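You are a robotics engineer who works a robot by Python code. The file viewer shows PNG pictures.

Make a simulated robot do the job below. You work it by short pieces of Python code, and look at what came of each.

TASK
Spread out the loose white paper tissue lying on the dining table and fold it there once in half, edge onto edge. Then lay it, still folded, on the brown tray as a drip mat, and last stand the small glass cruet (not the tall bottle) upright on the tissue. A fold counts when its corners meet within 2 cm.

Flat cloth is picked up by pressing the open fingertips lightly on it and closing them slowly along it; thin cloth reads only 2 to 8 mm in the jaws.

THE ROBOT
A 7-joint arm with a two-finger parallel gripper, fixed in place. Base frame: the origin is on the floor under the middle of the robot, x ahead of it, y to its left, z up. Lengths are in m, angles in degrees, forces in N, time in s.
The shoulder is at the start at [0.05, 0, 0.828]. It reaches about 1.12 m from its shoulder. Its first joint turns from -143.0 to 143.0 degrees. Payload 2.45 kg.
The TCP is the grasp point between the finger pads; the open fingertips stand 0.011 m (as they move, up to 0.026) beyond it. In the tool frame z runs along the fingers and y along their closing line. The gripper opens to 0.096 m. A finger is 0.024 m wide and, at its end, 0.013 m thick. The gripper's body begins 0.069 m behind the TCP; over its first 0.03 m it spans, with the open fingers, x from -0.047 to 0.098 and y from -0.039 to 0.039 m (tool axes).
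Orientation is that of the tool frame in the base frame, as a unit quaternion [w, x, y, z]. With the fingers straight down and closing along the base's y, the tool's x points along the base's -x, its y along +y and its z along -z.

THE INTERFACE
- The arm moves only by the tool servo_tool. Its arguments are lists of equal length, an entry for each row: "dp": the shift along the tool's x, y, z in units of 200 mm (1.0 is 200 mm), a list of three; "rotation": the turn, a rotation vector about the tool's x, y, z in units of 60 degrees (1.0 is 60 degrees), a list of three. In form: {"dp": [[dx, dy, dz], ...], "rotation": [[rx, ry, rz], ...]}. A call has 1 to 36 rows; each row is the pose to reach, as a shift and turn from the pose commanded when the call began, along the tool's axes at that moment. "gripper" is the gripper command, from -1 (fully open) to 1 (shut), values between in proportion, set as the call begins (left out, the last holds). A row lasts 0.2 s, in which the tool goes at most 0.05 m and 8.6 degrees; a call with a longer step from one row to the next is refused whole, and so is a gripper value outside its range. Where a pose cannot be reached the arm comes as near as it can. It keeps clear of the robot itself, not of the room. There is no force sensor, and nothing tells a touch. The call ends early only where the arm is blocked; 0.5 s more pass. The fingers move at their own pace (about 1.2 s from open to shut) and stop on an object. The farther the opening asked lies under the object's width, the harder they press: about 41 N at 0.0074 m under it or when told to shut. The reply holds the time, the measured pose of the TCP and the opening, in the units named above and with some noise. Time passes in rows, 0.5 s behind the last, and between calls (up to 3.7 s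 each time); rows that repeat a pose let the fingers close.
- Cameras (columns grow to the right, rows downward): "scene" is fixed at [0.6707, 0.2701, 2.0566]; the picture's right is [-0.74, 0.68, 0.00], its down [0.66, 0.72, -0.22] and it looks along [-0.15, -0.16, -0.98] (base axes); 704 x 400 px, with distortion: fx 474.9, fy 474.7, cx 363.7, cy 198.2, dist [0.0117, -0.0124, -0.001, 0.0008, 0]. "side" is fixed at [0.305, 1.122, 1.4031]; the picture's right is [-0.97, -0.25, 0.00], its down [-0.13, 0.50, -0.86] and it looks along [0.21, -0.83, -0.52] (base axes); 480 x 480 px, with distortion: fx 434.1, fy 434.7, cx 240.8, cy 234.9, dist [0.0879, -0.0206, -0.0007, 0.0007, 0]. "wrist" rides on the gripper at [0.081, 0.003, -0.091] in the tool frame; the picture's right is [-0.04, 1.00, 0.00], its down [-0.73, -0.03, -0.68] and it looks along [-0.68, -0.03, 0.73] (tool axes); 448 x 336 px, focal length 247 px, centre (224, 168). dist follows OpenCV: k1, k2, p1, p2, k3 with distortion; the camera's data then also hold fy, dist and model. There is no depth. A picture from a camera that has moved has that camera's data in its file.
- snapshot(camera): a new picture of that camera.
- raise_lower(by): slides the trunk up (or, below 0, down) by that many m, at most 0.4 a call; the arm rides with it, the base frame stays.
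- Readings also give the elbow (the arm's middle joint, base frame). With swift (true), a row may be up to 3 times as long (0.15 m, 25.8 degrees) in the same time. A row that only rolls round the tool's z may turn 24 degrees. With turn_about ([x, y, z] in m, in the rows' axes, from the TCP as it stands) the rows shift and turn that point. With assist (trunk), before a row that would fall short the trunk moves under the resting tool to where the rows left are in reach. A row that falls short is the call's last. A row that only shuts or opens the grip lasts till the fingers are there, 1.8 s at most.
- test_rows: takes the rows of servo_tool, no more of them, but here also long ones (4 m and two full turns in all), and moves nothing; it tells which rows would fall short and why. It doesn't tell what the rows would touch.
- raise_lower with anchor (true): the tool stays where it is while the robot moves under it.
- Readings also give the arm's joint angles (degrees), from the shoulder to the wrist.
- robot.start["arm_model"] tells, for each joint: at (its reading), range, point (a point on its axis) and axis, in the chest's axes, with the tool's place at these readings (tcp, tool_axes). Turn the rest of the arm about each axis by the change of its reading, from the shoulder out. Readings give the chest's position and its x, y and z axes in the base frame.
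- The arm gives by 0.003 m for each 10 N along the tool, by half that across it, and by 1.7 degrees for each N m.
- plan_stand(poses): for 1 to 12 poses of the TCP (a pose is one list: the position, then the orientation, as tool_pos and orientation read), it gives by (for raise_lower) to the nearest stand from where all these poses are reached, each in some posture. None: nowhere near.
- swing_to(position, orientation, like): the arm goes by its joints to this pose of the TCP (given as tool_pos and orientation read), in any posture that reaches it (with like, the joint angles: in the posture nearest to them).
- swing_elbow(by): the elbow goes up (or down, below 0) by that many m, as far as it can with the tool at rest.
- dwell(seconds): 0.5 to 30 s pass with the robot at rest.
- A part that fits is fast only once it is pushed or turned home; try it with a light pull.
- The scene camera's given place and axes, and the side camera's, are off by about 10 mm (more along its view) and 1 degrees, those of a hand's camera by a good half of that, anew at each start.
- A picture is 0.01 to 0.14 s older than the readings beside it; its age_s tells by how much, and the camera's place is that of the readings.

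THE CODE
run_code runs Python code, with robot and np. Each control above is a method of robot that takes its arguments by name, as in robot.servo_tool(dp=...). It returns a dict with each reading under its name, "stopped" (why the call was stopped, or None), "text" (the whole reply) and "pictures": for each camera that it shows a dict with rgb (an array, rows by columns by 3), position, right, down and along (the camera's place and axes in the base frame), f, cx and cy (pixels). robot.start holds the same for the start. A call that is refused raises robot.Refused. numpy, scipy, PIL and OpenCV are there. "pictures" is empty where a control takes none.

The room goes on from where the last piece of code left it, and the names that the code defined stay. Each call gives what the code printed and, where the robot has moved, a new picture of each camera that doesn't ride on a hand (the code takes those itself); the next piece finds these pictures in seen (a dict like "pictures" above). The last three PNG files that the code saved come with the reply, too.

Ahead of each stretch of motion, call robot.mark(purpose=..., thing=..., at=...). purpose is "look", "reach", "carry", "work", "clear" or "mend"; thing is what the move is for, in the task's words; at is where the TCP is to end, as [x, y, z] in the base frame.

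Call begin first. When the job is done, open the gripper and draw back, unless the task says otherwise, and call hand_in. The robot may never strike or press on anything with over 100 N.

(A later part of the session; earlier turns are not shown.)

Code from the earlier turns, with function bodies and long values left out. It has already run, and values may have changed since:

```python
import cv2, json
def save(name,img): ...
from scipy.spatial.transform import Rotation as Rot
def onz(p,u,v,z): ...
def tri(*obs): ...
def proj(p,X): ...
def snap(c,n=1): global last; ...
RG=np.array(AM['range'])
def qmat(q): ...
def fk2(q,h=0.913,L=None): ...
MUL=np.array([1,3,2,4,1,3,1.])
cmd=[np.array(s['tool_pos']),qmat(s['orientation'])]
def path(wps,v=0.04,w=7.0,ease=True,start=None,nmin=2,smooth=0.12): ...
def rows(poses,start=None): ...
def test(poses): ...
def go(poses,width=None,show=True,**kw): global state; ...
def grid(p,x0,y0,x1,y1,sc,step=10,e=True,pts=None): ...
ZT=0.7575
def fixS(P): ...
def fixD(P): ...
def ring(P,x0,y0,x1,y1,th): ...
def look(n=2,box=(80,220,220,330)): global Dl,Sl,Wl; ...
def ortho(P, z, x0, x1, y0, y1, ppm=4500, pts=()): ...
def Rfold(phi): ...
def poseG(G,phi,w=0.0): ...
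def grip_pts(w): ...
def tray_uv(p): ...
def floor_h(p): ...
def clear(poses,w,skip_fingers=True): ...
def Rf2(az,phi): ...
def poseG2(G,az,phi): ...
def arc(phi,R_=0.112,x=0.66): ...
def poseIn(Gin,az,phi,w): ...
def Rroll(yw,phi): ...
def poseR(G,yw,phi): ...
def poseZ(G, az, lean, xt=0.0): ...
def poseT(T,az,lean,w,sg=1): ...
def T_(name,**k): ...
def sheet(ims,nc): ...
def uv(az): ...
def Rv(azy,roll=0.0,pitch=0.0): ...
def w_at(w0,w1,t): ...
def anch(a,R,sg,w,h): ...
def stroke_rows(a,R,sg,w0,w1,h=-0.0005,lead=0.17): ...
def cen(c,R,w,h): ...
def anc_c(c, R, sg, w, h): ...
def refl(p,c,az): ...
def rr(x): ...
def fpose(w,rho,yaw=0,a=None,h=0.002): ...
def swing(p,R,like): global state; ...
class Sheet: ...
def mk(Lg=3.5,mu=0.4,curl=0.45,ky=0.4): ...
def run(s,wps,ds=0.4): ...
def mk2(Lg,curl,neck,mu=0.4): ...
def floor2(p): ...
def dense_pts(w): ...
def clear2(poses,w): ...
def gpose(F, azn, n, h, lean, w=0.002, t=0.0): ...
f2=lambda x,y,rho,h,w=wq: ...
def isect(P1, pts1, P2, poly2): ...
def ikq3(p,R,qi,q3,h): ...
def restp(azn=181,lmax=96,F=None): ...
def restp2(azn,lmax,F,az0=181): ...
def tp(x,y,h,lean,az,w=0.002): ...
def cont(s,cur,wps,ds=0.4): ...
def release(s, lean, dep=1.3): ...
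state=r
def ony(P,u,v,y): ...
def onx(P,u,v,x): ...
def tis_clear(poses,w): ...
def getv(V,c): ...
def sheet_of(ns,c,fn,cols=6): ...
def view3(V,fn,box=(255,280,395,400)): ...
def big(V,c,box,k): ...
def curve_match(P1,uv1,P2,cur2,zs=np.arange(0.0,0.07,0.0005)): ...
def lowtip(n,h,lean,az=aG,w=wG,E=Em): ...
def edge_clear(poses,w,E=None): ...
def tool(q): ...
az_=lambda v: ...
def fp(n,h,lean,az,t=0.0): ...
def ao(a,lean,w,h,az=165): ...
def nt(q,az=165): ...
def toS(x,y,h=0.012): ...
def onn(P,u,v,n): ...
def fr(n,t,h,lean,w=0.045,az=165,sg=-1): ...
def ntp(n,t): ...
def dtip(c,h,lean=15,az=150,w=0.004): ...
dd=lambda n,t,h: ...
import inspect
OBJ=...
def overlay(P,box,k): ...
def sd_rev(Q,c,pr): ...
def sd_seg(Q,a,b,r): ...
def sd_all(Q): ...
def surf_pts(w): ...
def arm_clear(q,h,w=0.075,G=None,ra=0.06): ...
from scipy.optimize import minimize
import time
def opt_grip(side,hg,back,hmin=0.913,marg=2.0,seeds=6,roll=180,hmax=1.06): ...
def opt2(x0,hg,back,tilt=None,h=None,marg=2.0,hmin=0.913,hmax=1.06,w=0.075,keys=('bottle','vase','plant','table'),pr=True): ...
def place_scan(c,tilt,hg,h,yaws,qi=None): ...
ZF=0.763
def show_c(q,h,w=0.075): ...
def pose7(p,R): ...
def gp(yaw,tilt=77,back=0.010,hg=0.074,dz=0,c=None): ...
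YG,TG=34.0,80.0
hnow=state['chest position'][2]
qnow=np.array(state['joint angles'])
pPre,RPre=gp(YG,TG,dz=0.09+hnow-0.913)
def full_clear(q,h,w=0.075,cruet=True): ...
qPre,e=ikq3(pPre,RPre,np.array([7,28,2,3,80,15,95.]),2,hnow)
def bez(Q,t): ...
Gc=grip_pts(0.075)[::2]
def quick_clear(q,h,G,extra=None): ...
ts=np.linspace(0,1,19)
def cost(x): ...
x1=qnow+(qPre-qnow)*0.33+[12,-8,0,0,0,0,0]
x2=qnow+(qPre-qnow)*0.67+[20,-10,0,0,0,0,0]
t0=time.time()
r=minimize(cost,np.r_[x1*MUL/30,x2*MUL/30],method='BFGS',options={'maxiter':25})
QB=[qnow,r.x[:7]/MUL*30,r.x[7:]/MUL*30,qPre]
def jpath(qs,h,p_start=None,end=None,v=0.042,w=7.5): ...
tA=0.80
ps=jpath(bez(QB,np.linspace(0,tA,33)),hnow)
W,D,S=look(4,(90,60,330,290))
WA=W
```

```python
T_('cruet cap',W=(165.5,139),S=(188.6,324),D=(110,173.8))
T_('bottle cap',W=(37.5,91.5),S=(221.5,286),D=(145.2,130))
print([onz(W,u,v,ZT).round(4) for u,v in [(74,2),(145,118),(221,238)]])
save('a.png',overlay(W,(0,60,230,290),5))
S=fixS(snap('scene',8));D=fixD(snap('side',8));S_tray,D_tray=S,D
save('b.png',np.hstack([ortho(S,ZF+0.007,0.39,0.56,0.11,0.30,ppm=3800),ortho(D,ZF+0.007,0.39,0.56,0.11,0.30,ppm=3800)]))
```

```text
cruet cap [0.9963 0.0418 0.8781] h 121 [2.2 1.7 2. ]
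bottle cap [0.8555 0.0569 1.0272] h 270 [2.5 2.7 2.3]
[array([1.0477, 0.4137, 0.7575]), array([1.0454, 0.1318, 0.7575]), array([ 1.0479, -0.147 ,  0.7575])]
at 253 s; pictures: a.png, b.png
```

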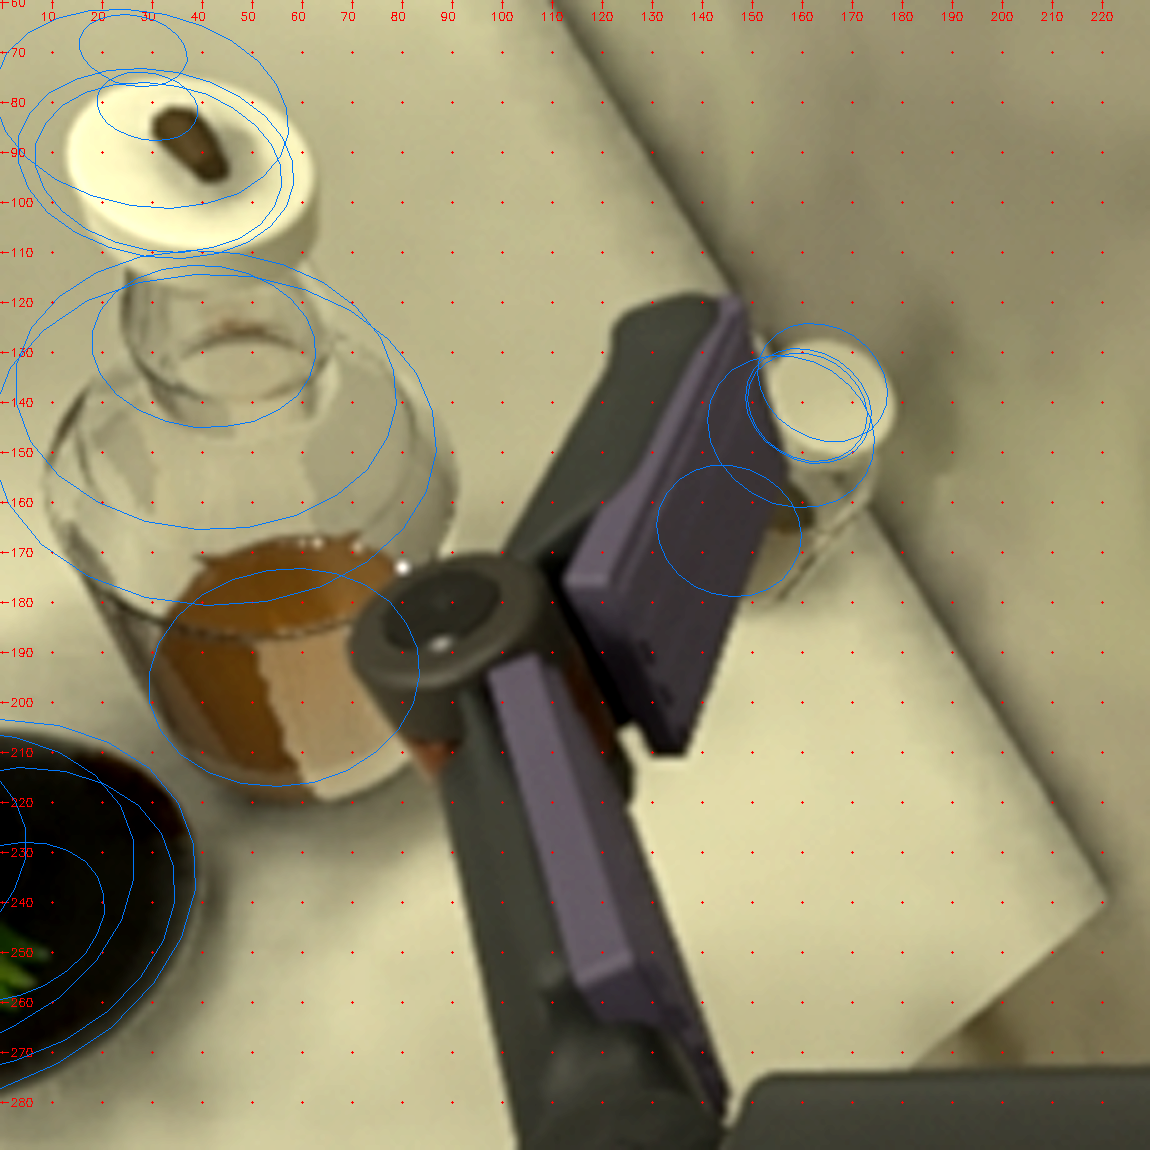

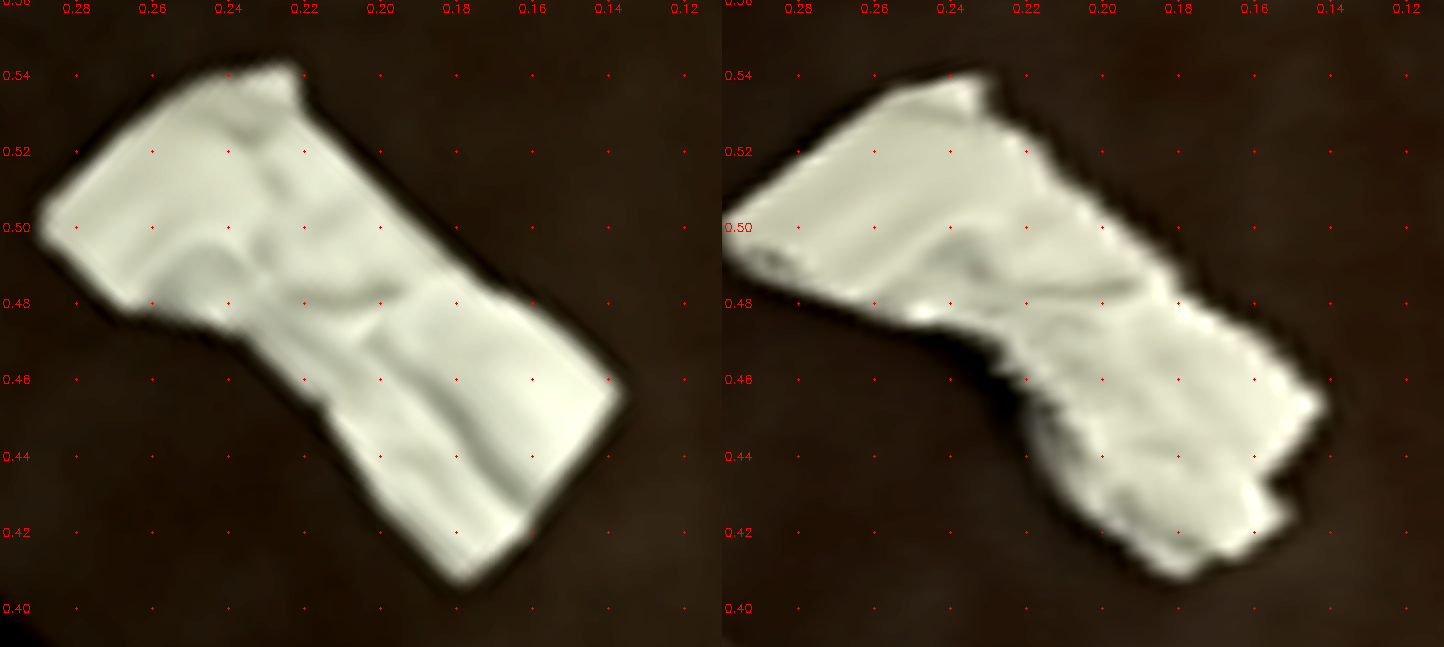

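```python
cC=np.array([0.9965,0.040]);OBJ['cruet']=(cC,OBJ['cruet'][1]);OBJ['bottle']=(np.array([0.856,0.055]),OBJ['bottle'][1])
pPre,RPre=gp(YG,TG,dz=0.09+hnow-0.913,c=cC)
qs=bez(QB,np.linspace(tA,1,9));F=[fk2(q,hnow)[:2] for q in qs];dl=pPre-F[-1][0]
wps=[(p+dl*i/8,R) for i,(p,R) in enumerate(F)][1:-1]+[(pPre,RPre)]
ps=path(wps,v=0.028,w=6)
print(len(ps),test(ps))
def hand_clear(p,R,w=0.075):
    Q=surf_pts(w)@R.T+p;c={k:v.min() for k,v in sd_all(Q).items()};c['cruet']=sd_rev(Q,*OBJ['cruet']).min();return {k:round(v*1000) for k,v in c.items()}
for p,R in ps:print(p.round(3),hand_clear(p,R))
```

```text
9 every row is in reach
[ 0.906 -0.039  1.093] {'bottle': 58, 'vase': 211, 'plant': 143, 'table': 295, 'wall': 94, 'cruet': 203}
[ 0.916 -0.034  1.089] {'bottle': 57, 'vase': 211, 'plant': 144, 'table': 293, 'wall': 84, 'cruet': 195}
[ 0.931 -0.026  1.082] {'bottle': 58, 'vase': 210, 'plant': 146, 'table': 290, 'wall': 71, 'cruet': 184}
[ 0.944 -0.017  1.074] {'bottle': 49, 'vase': 209, 'plant': 142, 'table': 285, 'wall': 58, 'cruet': 173}
[ 0.957 -0.006  1.065] {'bottle': 45, 'vase': 201, 'plant': 135, 'table': 280, 'wall': 46, 'cruet': 163}
[0.968 0.007 1.055] {'bottle': 42, 'vase': 192, 'plant': 126, 'table': 267, 'wall': 35, 'cruet': 155}
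[0.979 0.02  1.043] {'bottle': 46, 'vase': 182, 'plant': 115, 'table': 255, 'wall': 25, 'cruet': 147}
[0.985 0.029 1.035] {'bottle': 41, 'vase': 172, 'plant': 109, 'table': 246, 'wall': 19, 'cruet': 141}
[0.988 0.034 1.031] {'bottle': 38, 'vase': 167, 'plant': 104, 'table': 242, 'wall': 16, 'cruet': 138}
at 253 s; pictures: scene, side
```

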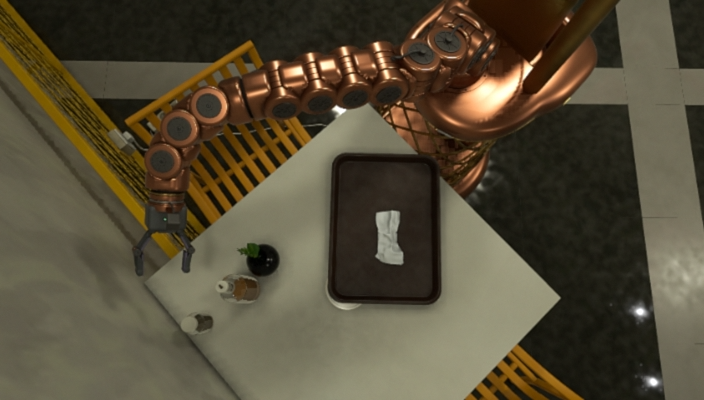

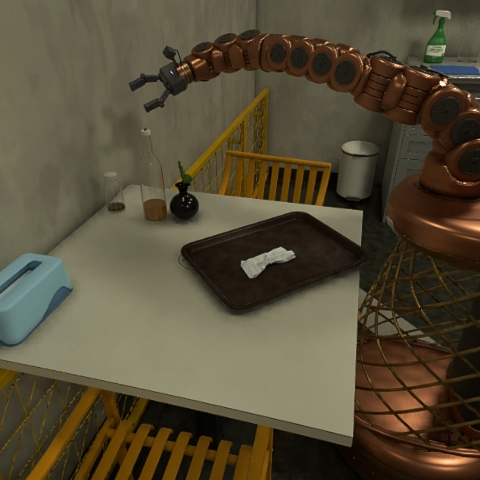

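```python
go(ps)
W,D,S=look(4,(85,90,245,230));WB=W
print(full_clear(np.array(state['joint angles']),state['chest position'][2])[2])
save('c.png',grid(S,110,200,300,350,6))
```

```text
t 255.5 pos [0.9874, 0.0304, 1.0343] err mm [-0.8 -4.   3.5] deg [ 0.1 -0.1  0.2] w 0.0748 q [-1.0, 30.3, 7.8, 1.2, 82.1, 16.2, 91.2] chest 1.0226 stopped None
{'bottle': 39, 'vase': 168, 'plant': 99, 'table': 243, 'wall': 17, 'cruet': 140}
at 256 s; pictures: scene, side, a.png, b.png, c.png
```

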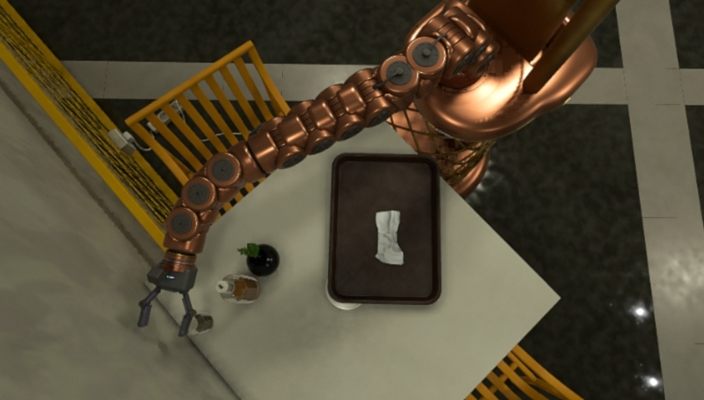

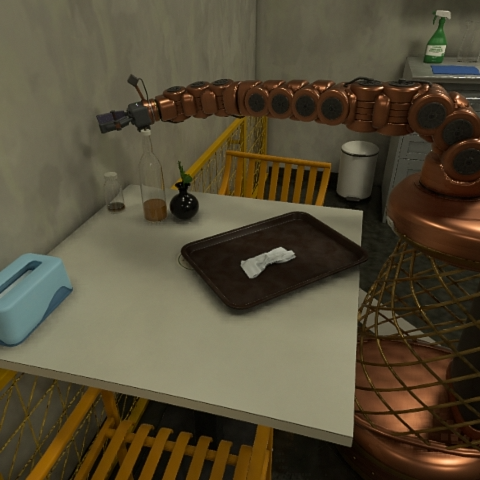

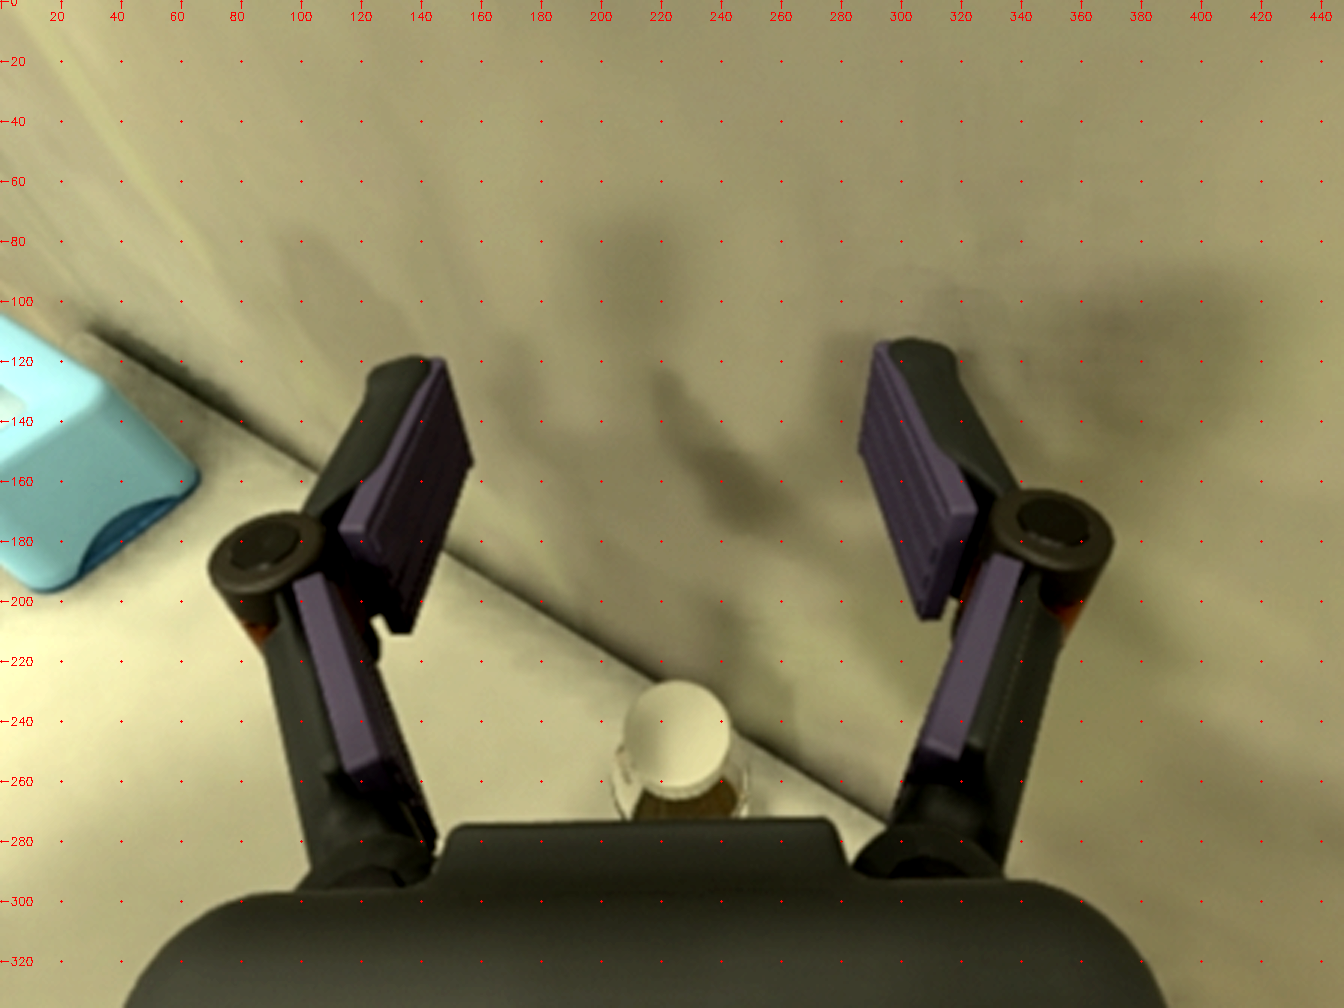

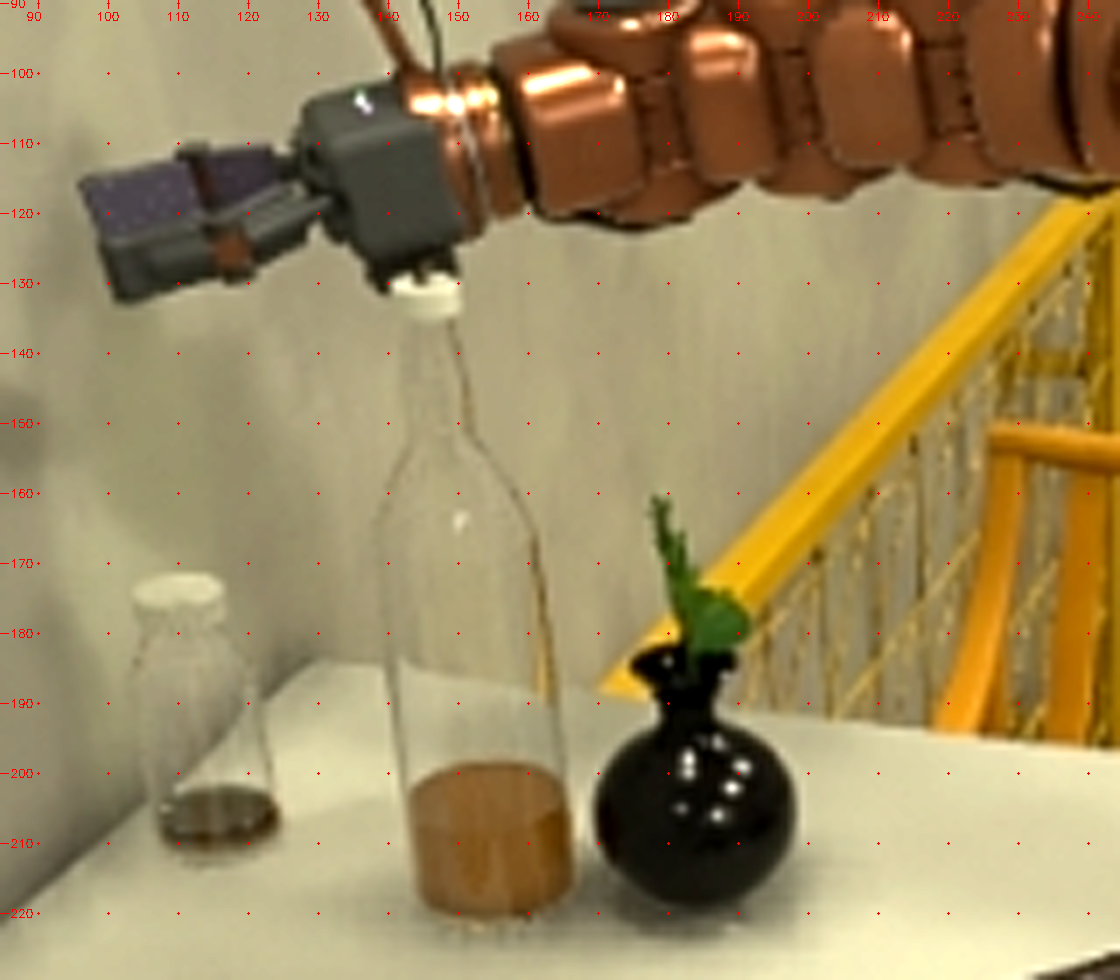

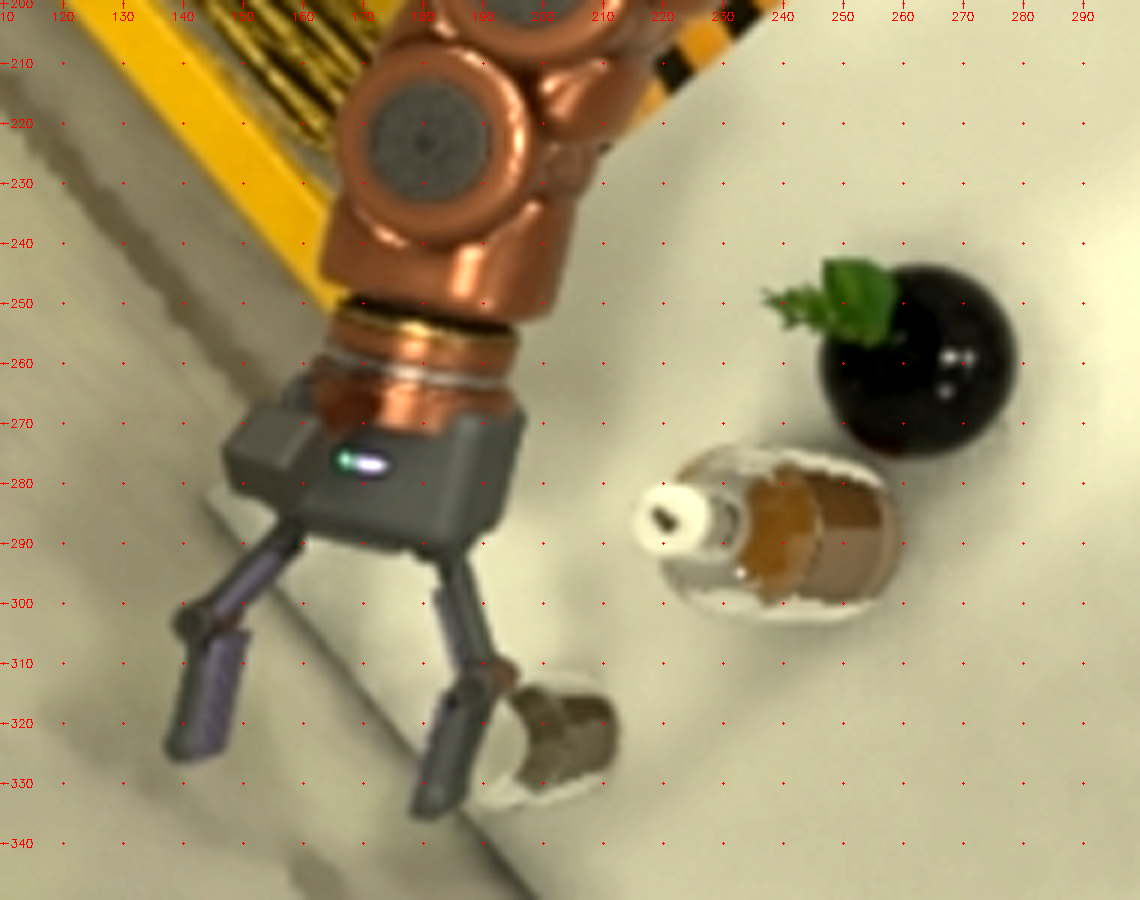

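```python
x,r=tri((WA,165.5,139),(WB,225.3,244.5));print(x,np.array(r)*1000)
for z in (0.874,0.878,0.882):print(z,onz(WB,225.3,244.5,z).round(4), onz(WA,165.5,139,z).round(4), 'dia',np.linalg.norm(onz(WB,207.7,245,z)-onz(WB,243.2,244,z)).round(4))
pm=np.array(state['tool_pos']);Rm=qmat(state['orientation'])
Q=surf_pts(0.075)@Rm.T+pm
pts=fk2(np.array(state['joint angles']),hnow)[2]
def ov(P,box,k):
    im=overlay(P,box,k)
    for u,v in proj(P,Q):cv2.circle(im,(int((u-box[0]+.5)*k),int((v-box[1]+.5)*k)),1,(0,255,0),-1)
    for u,v in proj(P,pts):cv2.circle(im,(int((u-box[0]+.5)*k),int((v-box[1]+.5)*k)),4,(255,255,0),-1)
    return im
save('a.png',ov(S,(120,150,300,350),6));save('b.png',ov(D,(85,70,245,230),7));save('c.png',overlay(WB,(180,200,270,290),10))
```

```text
[0.9957 0.0402 0.8764] [0.0399 0.0399]
0.874 [0.9964 0.0408 0.874 ] [0.997  0.0409 0.874 ] dia 0.0369
0.878 [0.9952 0.0399 0.878 ] [0.9948 0.0397 0.878 ] dia 0.0363
0.882 [0.9941 0.039  0.882 ] [0.9927 0.0385 0.882 ] dia 0.0357
at 256 s; pictures: a.png, b.png, c.png
```

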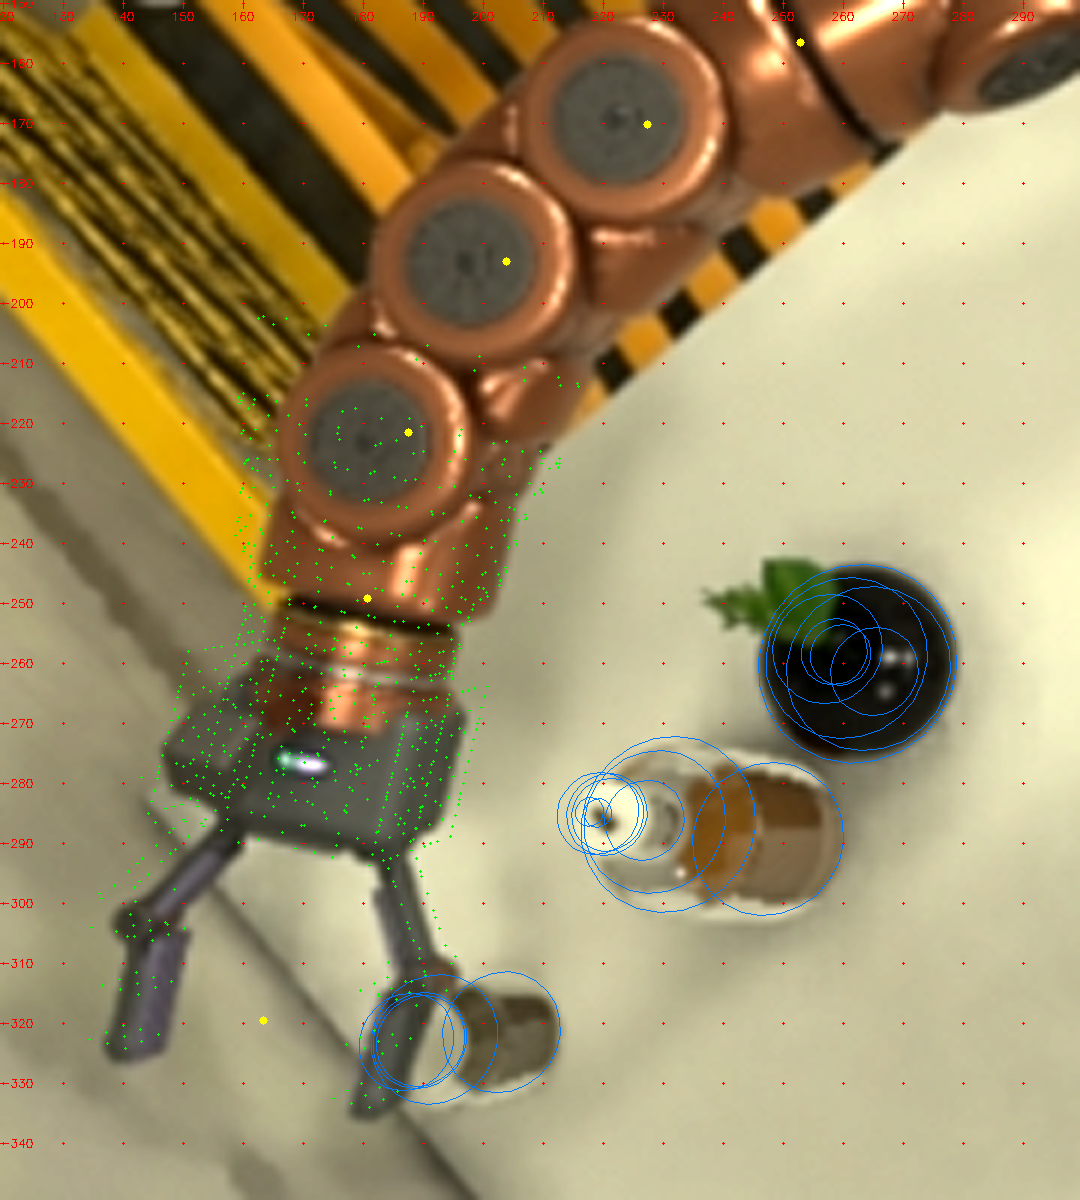

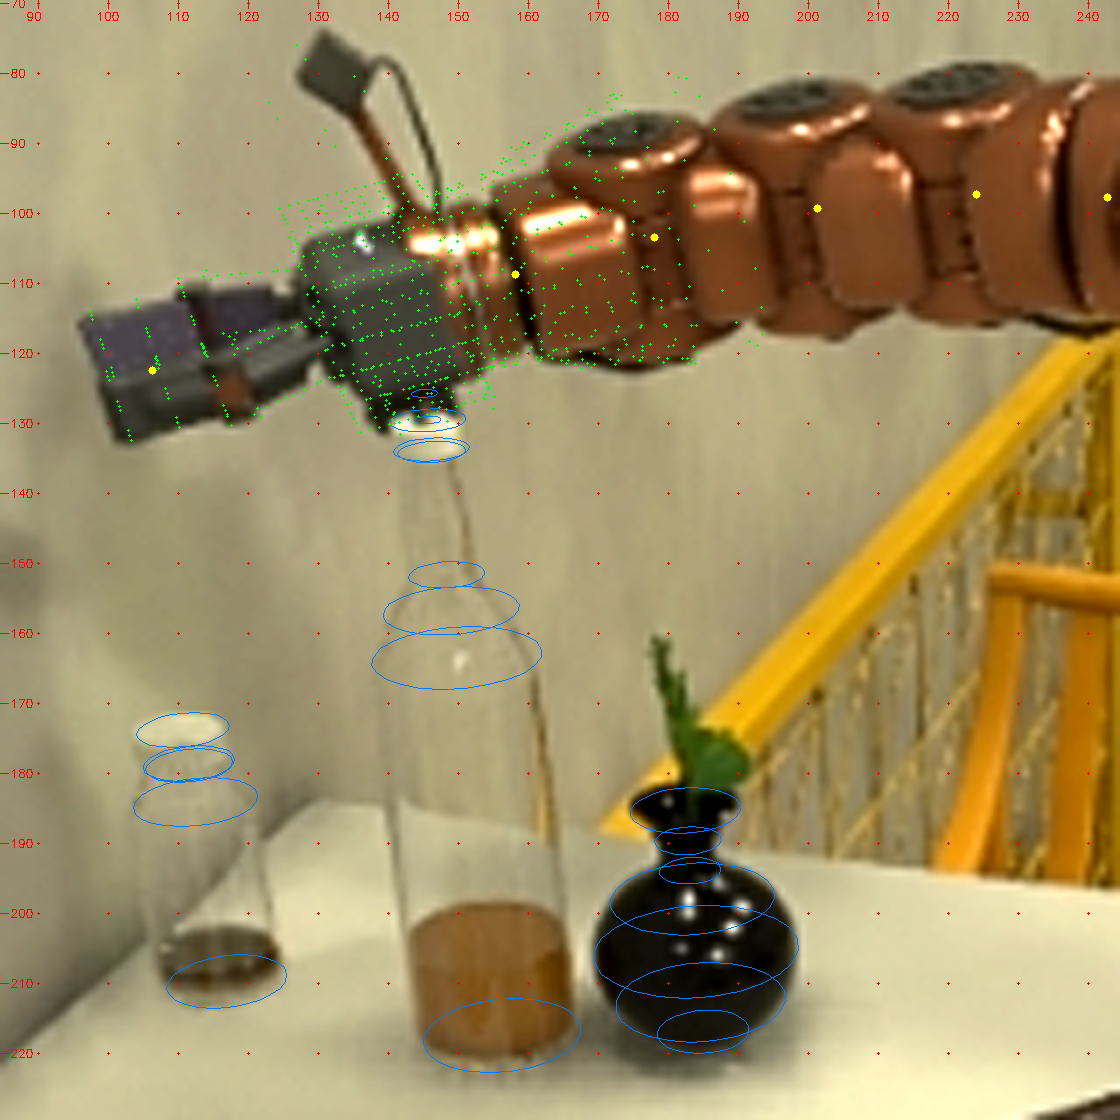

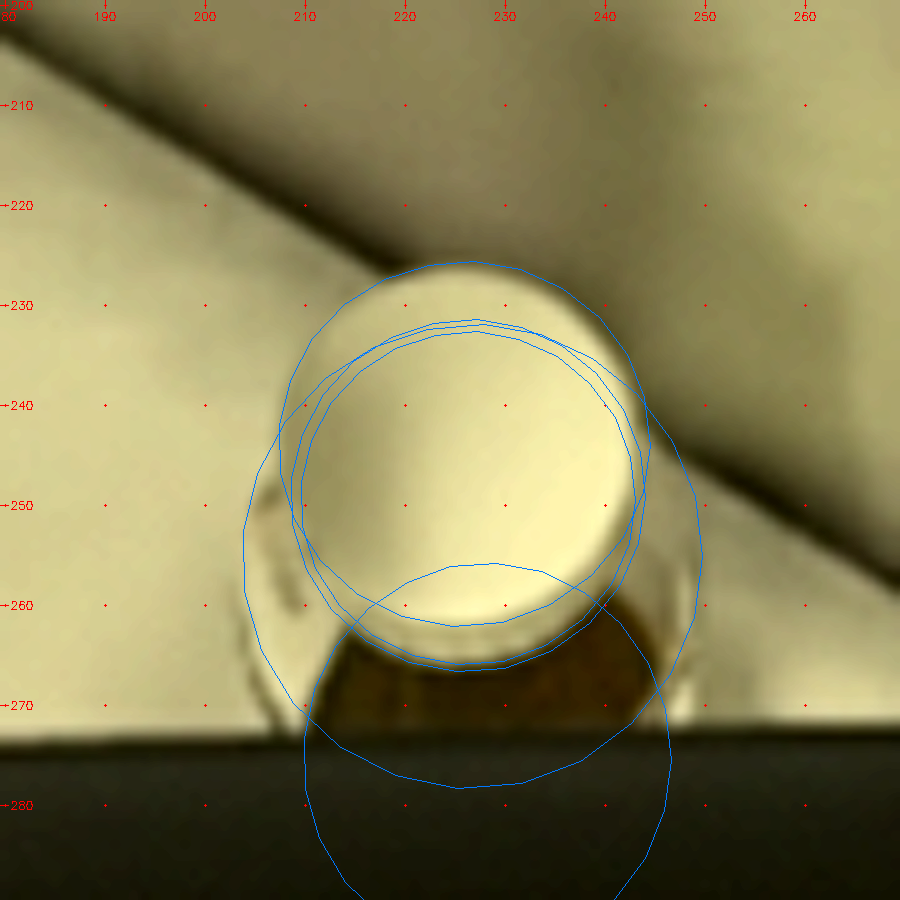

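```python
cC=np.array([0.9957,0.0402]);OBJ['cruet']=(cC,[(0,0.026),(0.086,0.026),(0.102,0.018),(0.103,0.0185),(0.119,0.0185)])
qn=np.array(state['joint angles']);hn=state['chest position'][2]
cl=[full_clear(qn,h)[2] for h in np.linspace(hn,0.913,5)];print(cl)
if min(min(c.values()) for c in cl)>=14:
    by=0.913-hn
    r=robot.raise_lower(by=float(by));state=r;cmd[0]=cmd[0]+[0,0,by];print(r['text']);print(cmd[0])
    W,D,S=look(4,(85,120,245,240));WC=W
    save('c.png',grid(S,130,200,300,350,6))
```

```text
[{'bottle': 39, 'vase': 168, 'plant': 99, 'table': 243, 'wall': 17, 'cruet': 142}, {'bottle': 39, 'vase': 144, 'plant': 76, 'table': 215, 'wall': 17, 'cruet': 115}, {'bottle': 27, 'vase': 120, 'plant': 55, 'table': 188, 'wall': 17, 'cruet': 88}, {'bottle': 20, 'vase': 98, 'plant': 36, 'table': 161, 'wall': 17, 'cruet': 61}, {'bottle': 20, 'vase': 78, 'plant': 23, 'table': 133, 'wall': 17, 'cruet': 36}]
time_s: 257.6
tool_pos: [0.9883, 0.032, 1.013]
orientation: [-0.189, 0.731, 0.225, 0.616]
width: 0.0742
joint angles: [-2.0, 31.0, 8.5, 0.8, 83.1, 16.3, 90.5]
elbow: [0.5569, -0.0744, 1.0852]
out of reach, approached as far as the arm can: row 1
trunk travel left (down, up): [-0.594, 0.046]
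chest position: [-0.0004, 0.0004, 1.0186]
chest axes: [[1.0, 0.0, -0.0001], [0.0, 1.0, -0.0001], [0.0001, 0.0001, 1.0]]
[0.9882 0.0344 0.9212]
at 258 s; pictures: scene, side, a.png, b.png, c.png
```

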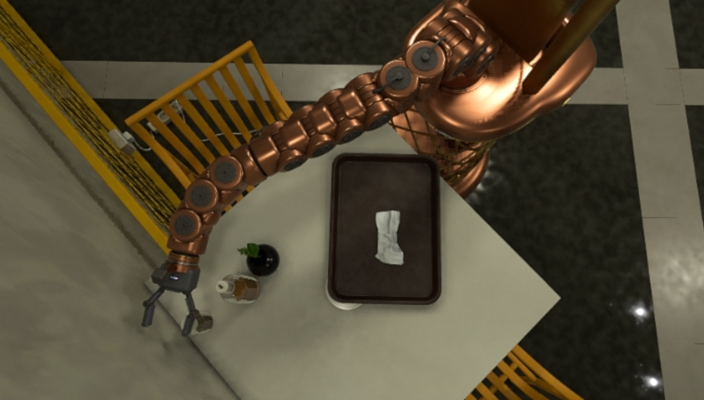

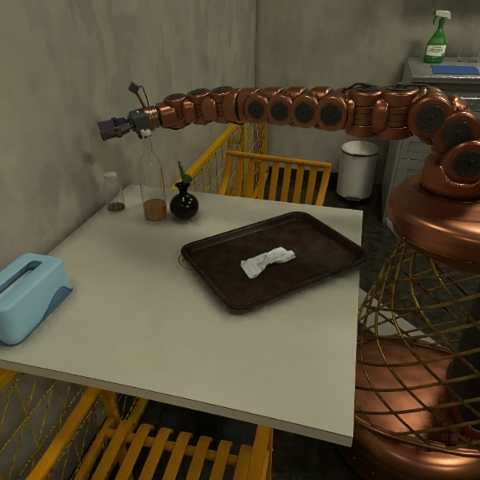

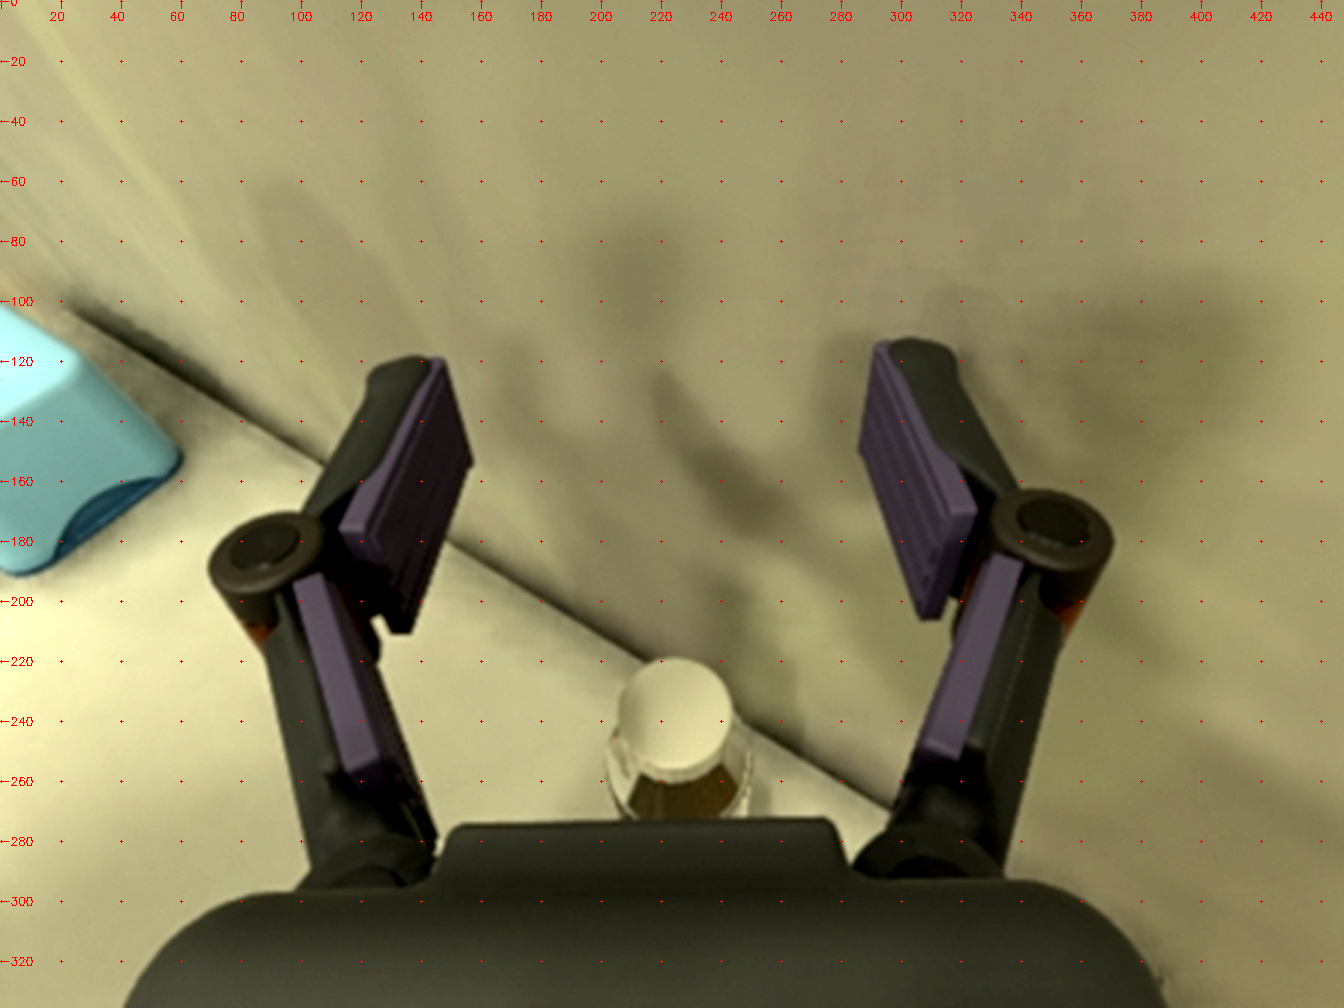

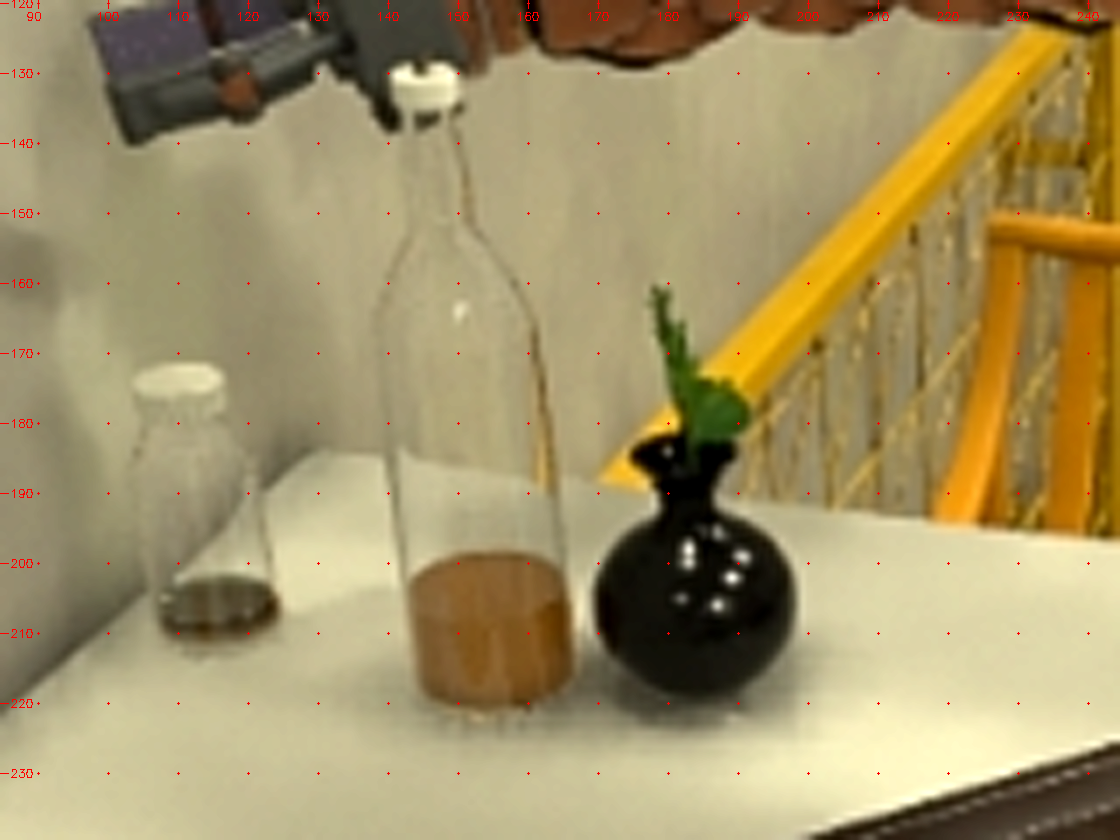

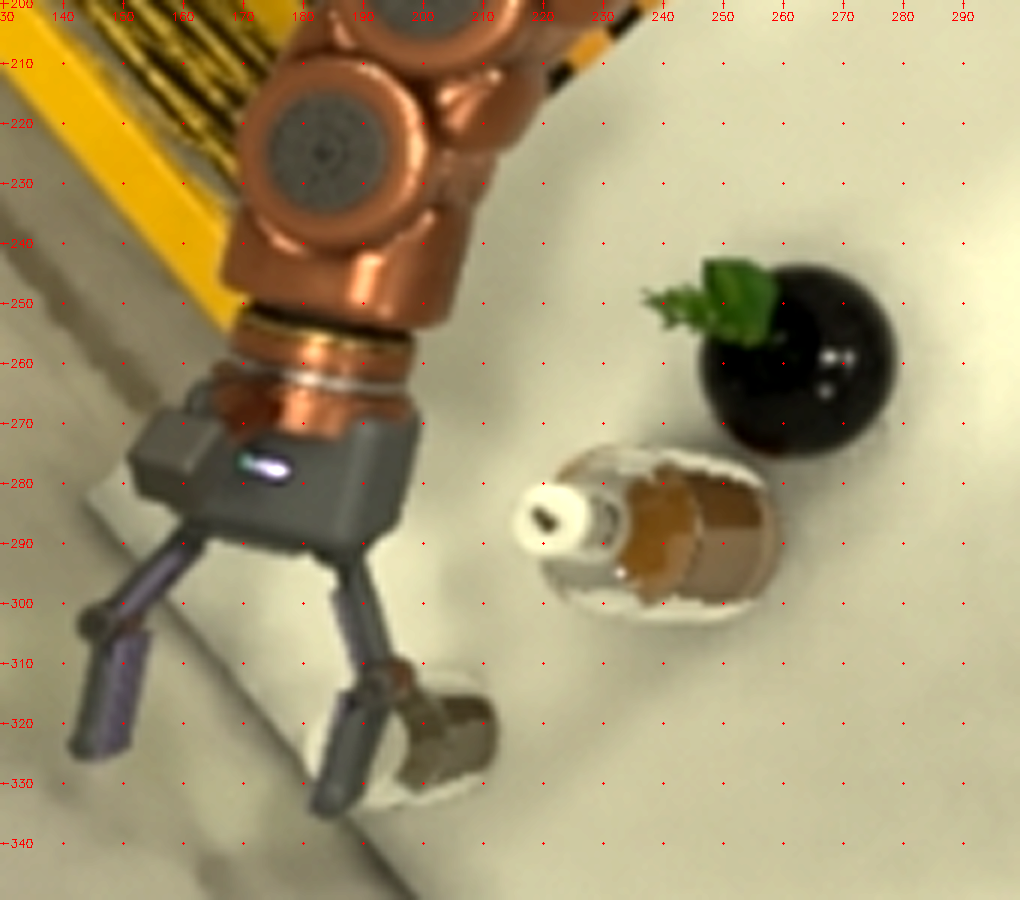

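```python
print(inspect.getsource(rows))
rr=robot.snapshot(camera='wrist');print(rr['text'])
pm=np.array(rr['tool_pos']);Rm=qmat(rr['orientation'])
cmd[0]=np.array([0.9882,0.0344,pm[2]-0.001]);cmd[1]=RPre
for z in (0.99,0.96,0.93,0.90,0.87,0.85,0.8315):
    tg=(np.r_[cmd[0][:2],z],RPre)
    print(z,test(path([tg],v=0.02,ease=False)))
    print('   ',robot.plan_stand(poses=[pose7(*tg)])['text'])
```

```text
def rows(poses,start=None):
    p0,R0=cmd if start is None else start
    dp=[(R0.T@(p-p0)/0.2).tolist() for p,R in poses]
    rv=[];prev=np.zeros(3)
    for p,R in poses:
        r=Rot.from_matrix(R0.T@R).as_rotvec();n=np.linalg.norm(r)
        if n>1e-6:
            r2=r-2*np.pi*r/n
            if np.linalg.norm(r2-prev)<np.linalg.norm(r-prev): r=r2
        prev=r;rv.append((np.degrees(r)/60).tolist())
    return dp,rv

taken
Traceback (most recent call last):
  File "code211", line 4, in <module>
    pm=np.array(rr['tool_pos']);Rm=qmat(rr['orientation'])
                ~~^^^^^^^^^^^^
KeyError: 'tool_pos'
at 258 s; pictures: none, as the robot has not moved
```

```python
pm=np.array(state['tool_pos']);Rm=qmat(state['orientation']);print(pm,np.degrees(Rot.from_matrix(Rm@RPre.T).as_rotvec()).round(2))
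cmd[0]=np.array([0.9882,0.0344,pm[2]-0.002]);cmd[1]=RPre
for z in (1.0,0.99,0.96,0.93,0.90,0.87,0.85,0.8315):
    tg=(np.r_[cmd[0][:2],z],RPre)
    print(z,test(path([tg],v=0.02,ease=False)))
    print('   ',robot.plan_stand(poses=[pose7(*tg)])['text'])
```

```text
[0.9883 0.032  1.013 ] [ 0.08 -0.21  0.17]
1.0 every row is in reach
    by: 0.0
0.99 every row is in reach
    by: 0.0
0.96 every row is in reach
    by: 0.0
0.93 every row is in reach
    by: 0.0
0.9 every row is in reach
    by: -0.1
0.87 would fall short: row 7, 8 (row 7: joint 2 at its end (1 is at the shoulder); short by 0.018 m and 1.0 degrees; the last pose is in reach with the trunk moved by -0.05 m; with assist the robot looks for a place from which the rows are in reach)
    by: -0.1
0.85 would fall short: row 6, 7, 8, 9 (row 6: joint 2 at its end (1 is at the shoulder); short by 0.006 m and 0.0 degrees; the last pose is in reach with the trunk moved by -0.1 m; with assist the robot looks for a place from which the rows are in reach)
    by: -0.1
0.8315 would fall short: row 6, 7, 8, 9 (row 6: joint 2 at its end (1 is at the shoulder); short by 0.021 m and 0.0 degrees; the last pose is in reach with the trunk moved by -0.1 m; with assist the robot looks for a place from which the rows are in reach)
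    by: -0.1
at 258 s; pictures: scene, side
```

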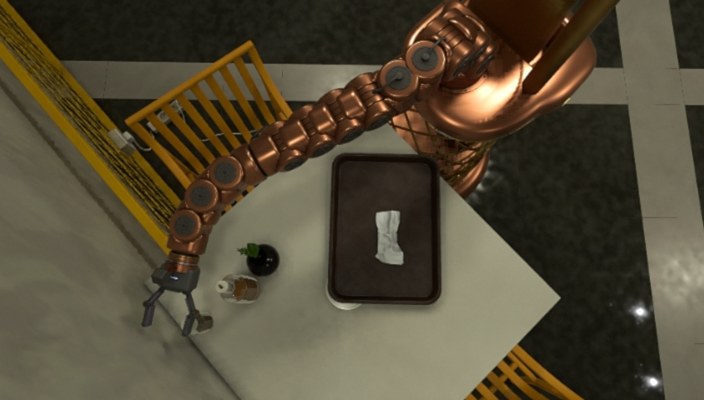

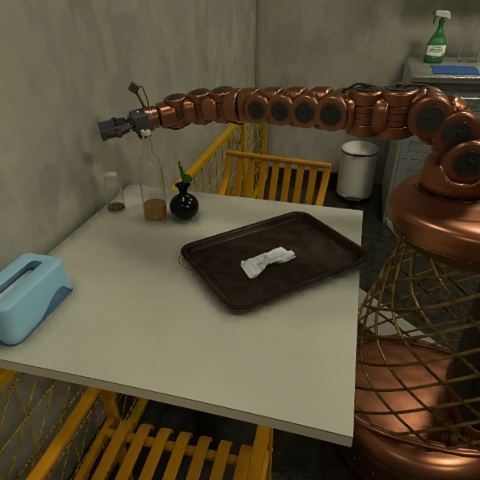

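```python
hn=state['chest position'][2];z0=state['tool_pos'][2]
r=robot.raise_lower(by=-0.10);state=r;print(r['text'])
cmd[0]=np.array([0.9882,0.0344,r['tool_pos'][2]-0.002])
print(full_clear(np.array(state['joint angles']),state['chest position'][2])[2])
W,D,S=look(4,(85,120,245,240));WC=W
```

```text
time_s: 259.4
tool_pos: [0.9879, 0.0308, 0.9134]
orientation: [-0.189, 0.731, 0.225, 0.615]
width: 0.0748
joint angles: [-1.9, 31.1, 8.4, 0.6, 83.0, 16.3, 90.9]
elbow: [0.5569, -0.0761, 0.9859]
trunk travel left (down, up): [-0.494, 0.146]
chest position: [0.0006, -0.0003, 0.9184]
chest axes: [[1.0, 0.0, -0.0001], [0.0, 1.0, -0.0001], [0.0001, 0.0001, 1.0]]
{'bottle': 20, 'vase': 72, 'plant': 20, 'table': 125, 'wall': 17, 'cruet': 29}
at 259 s; pictures: scene, side, a.png, b.png
```

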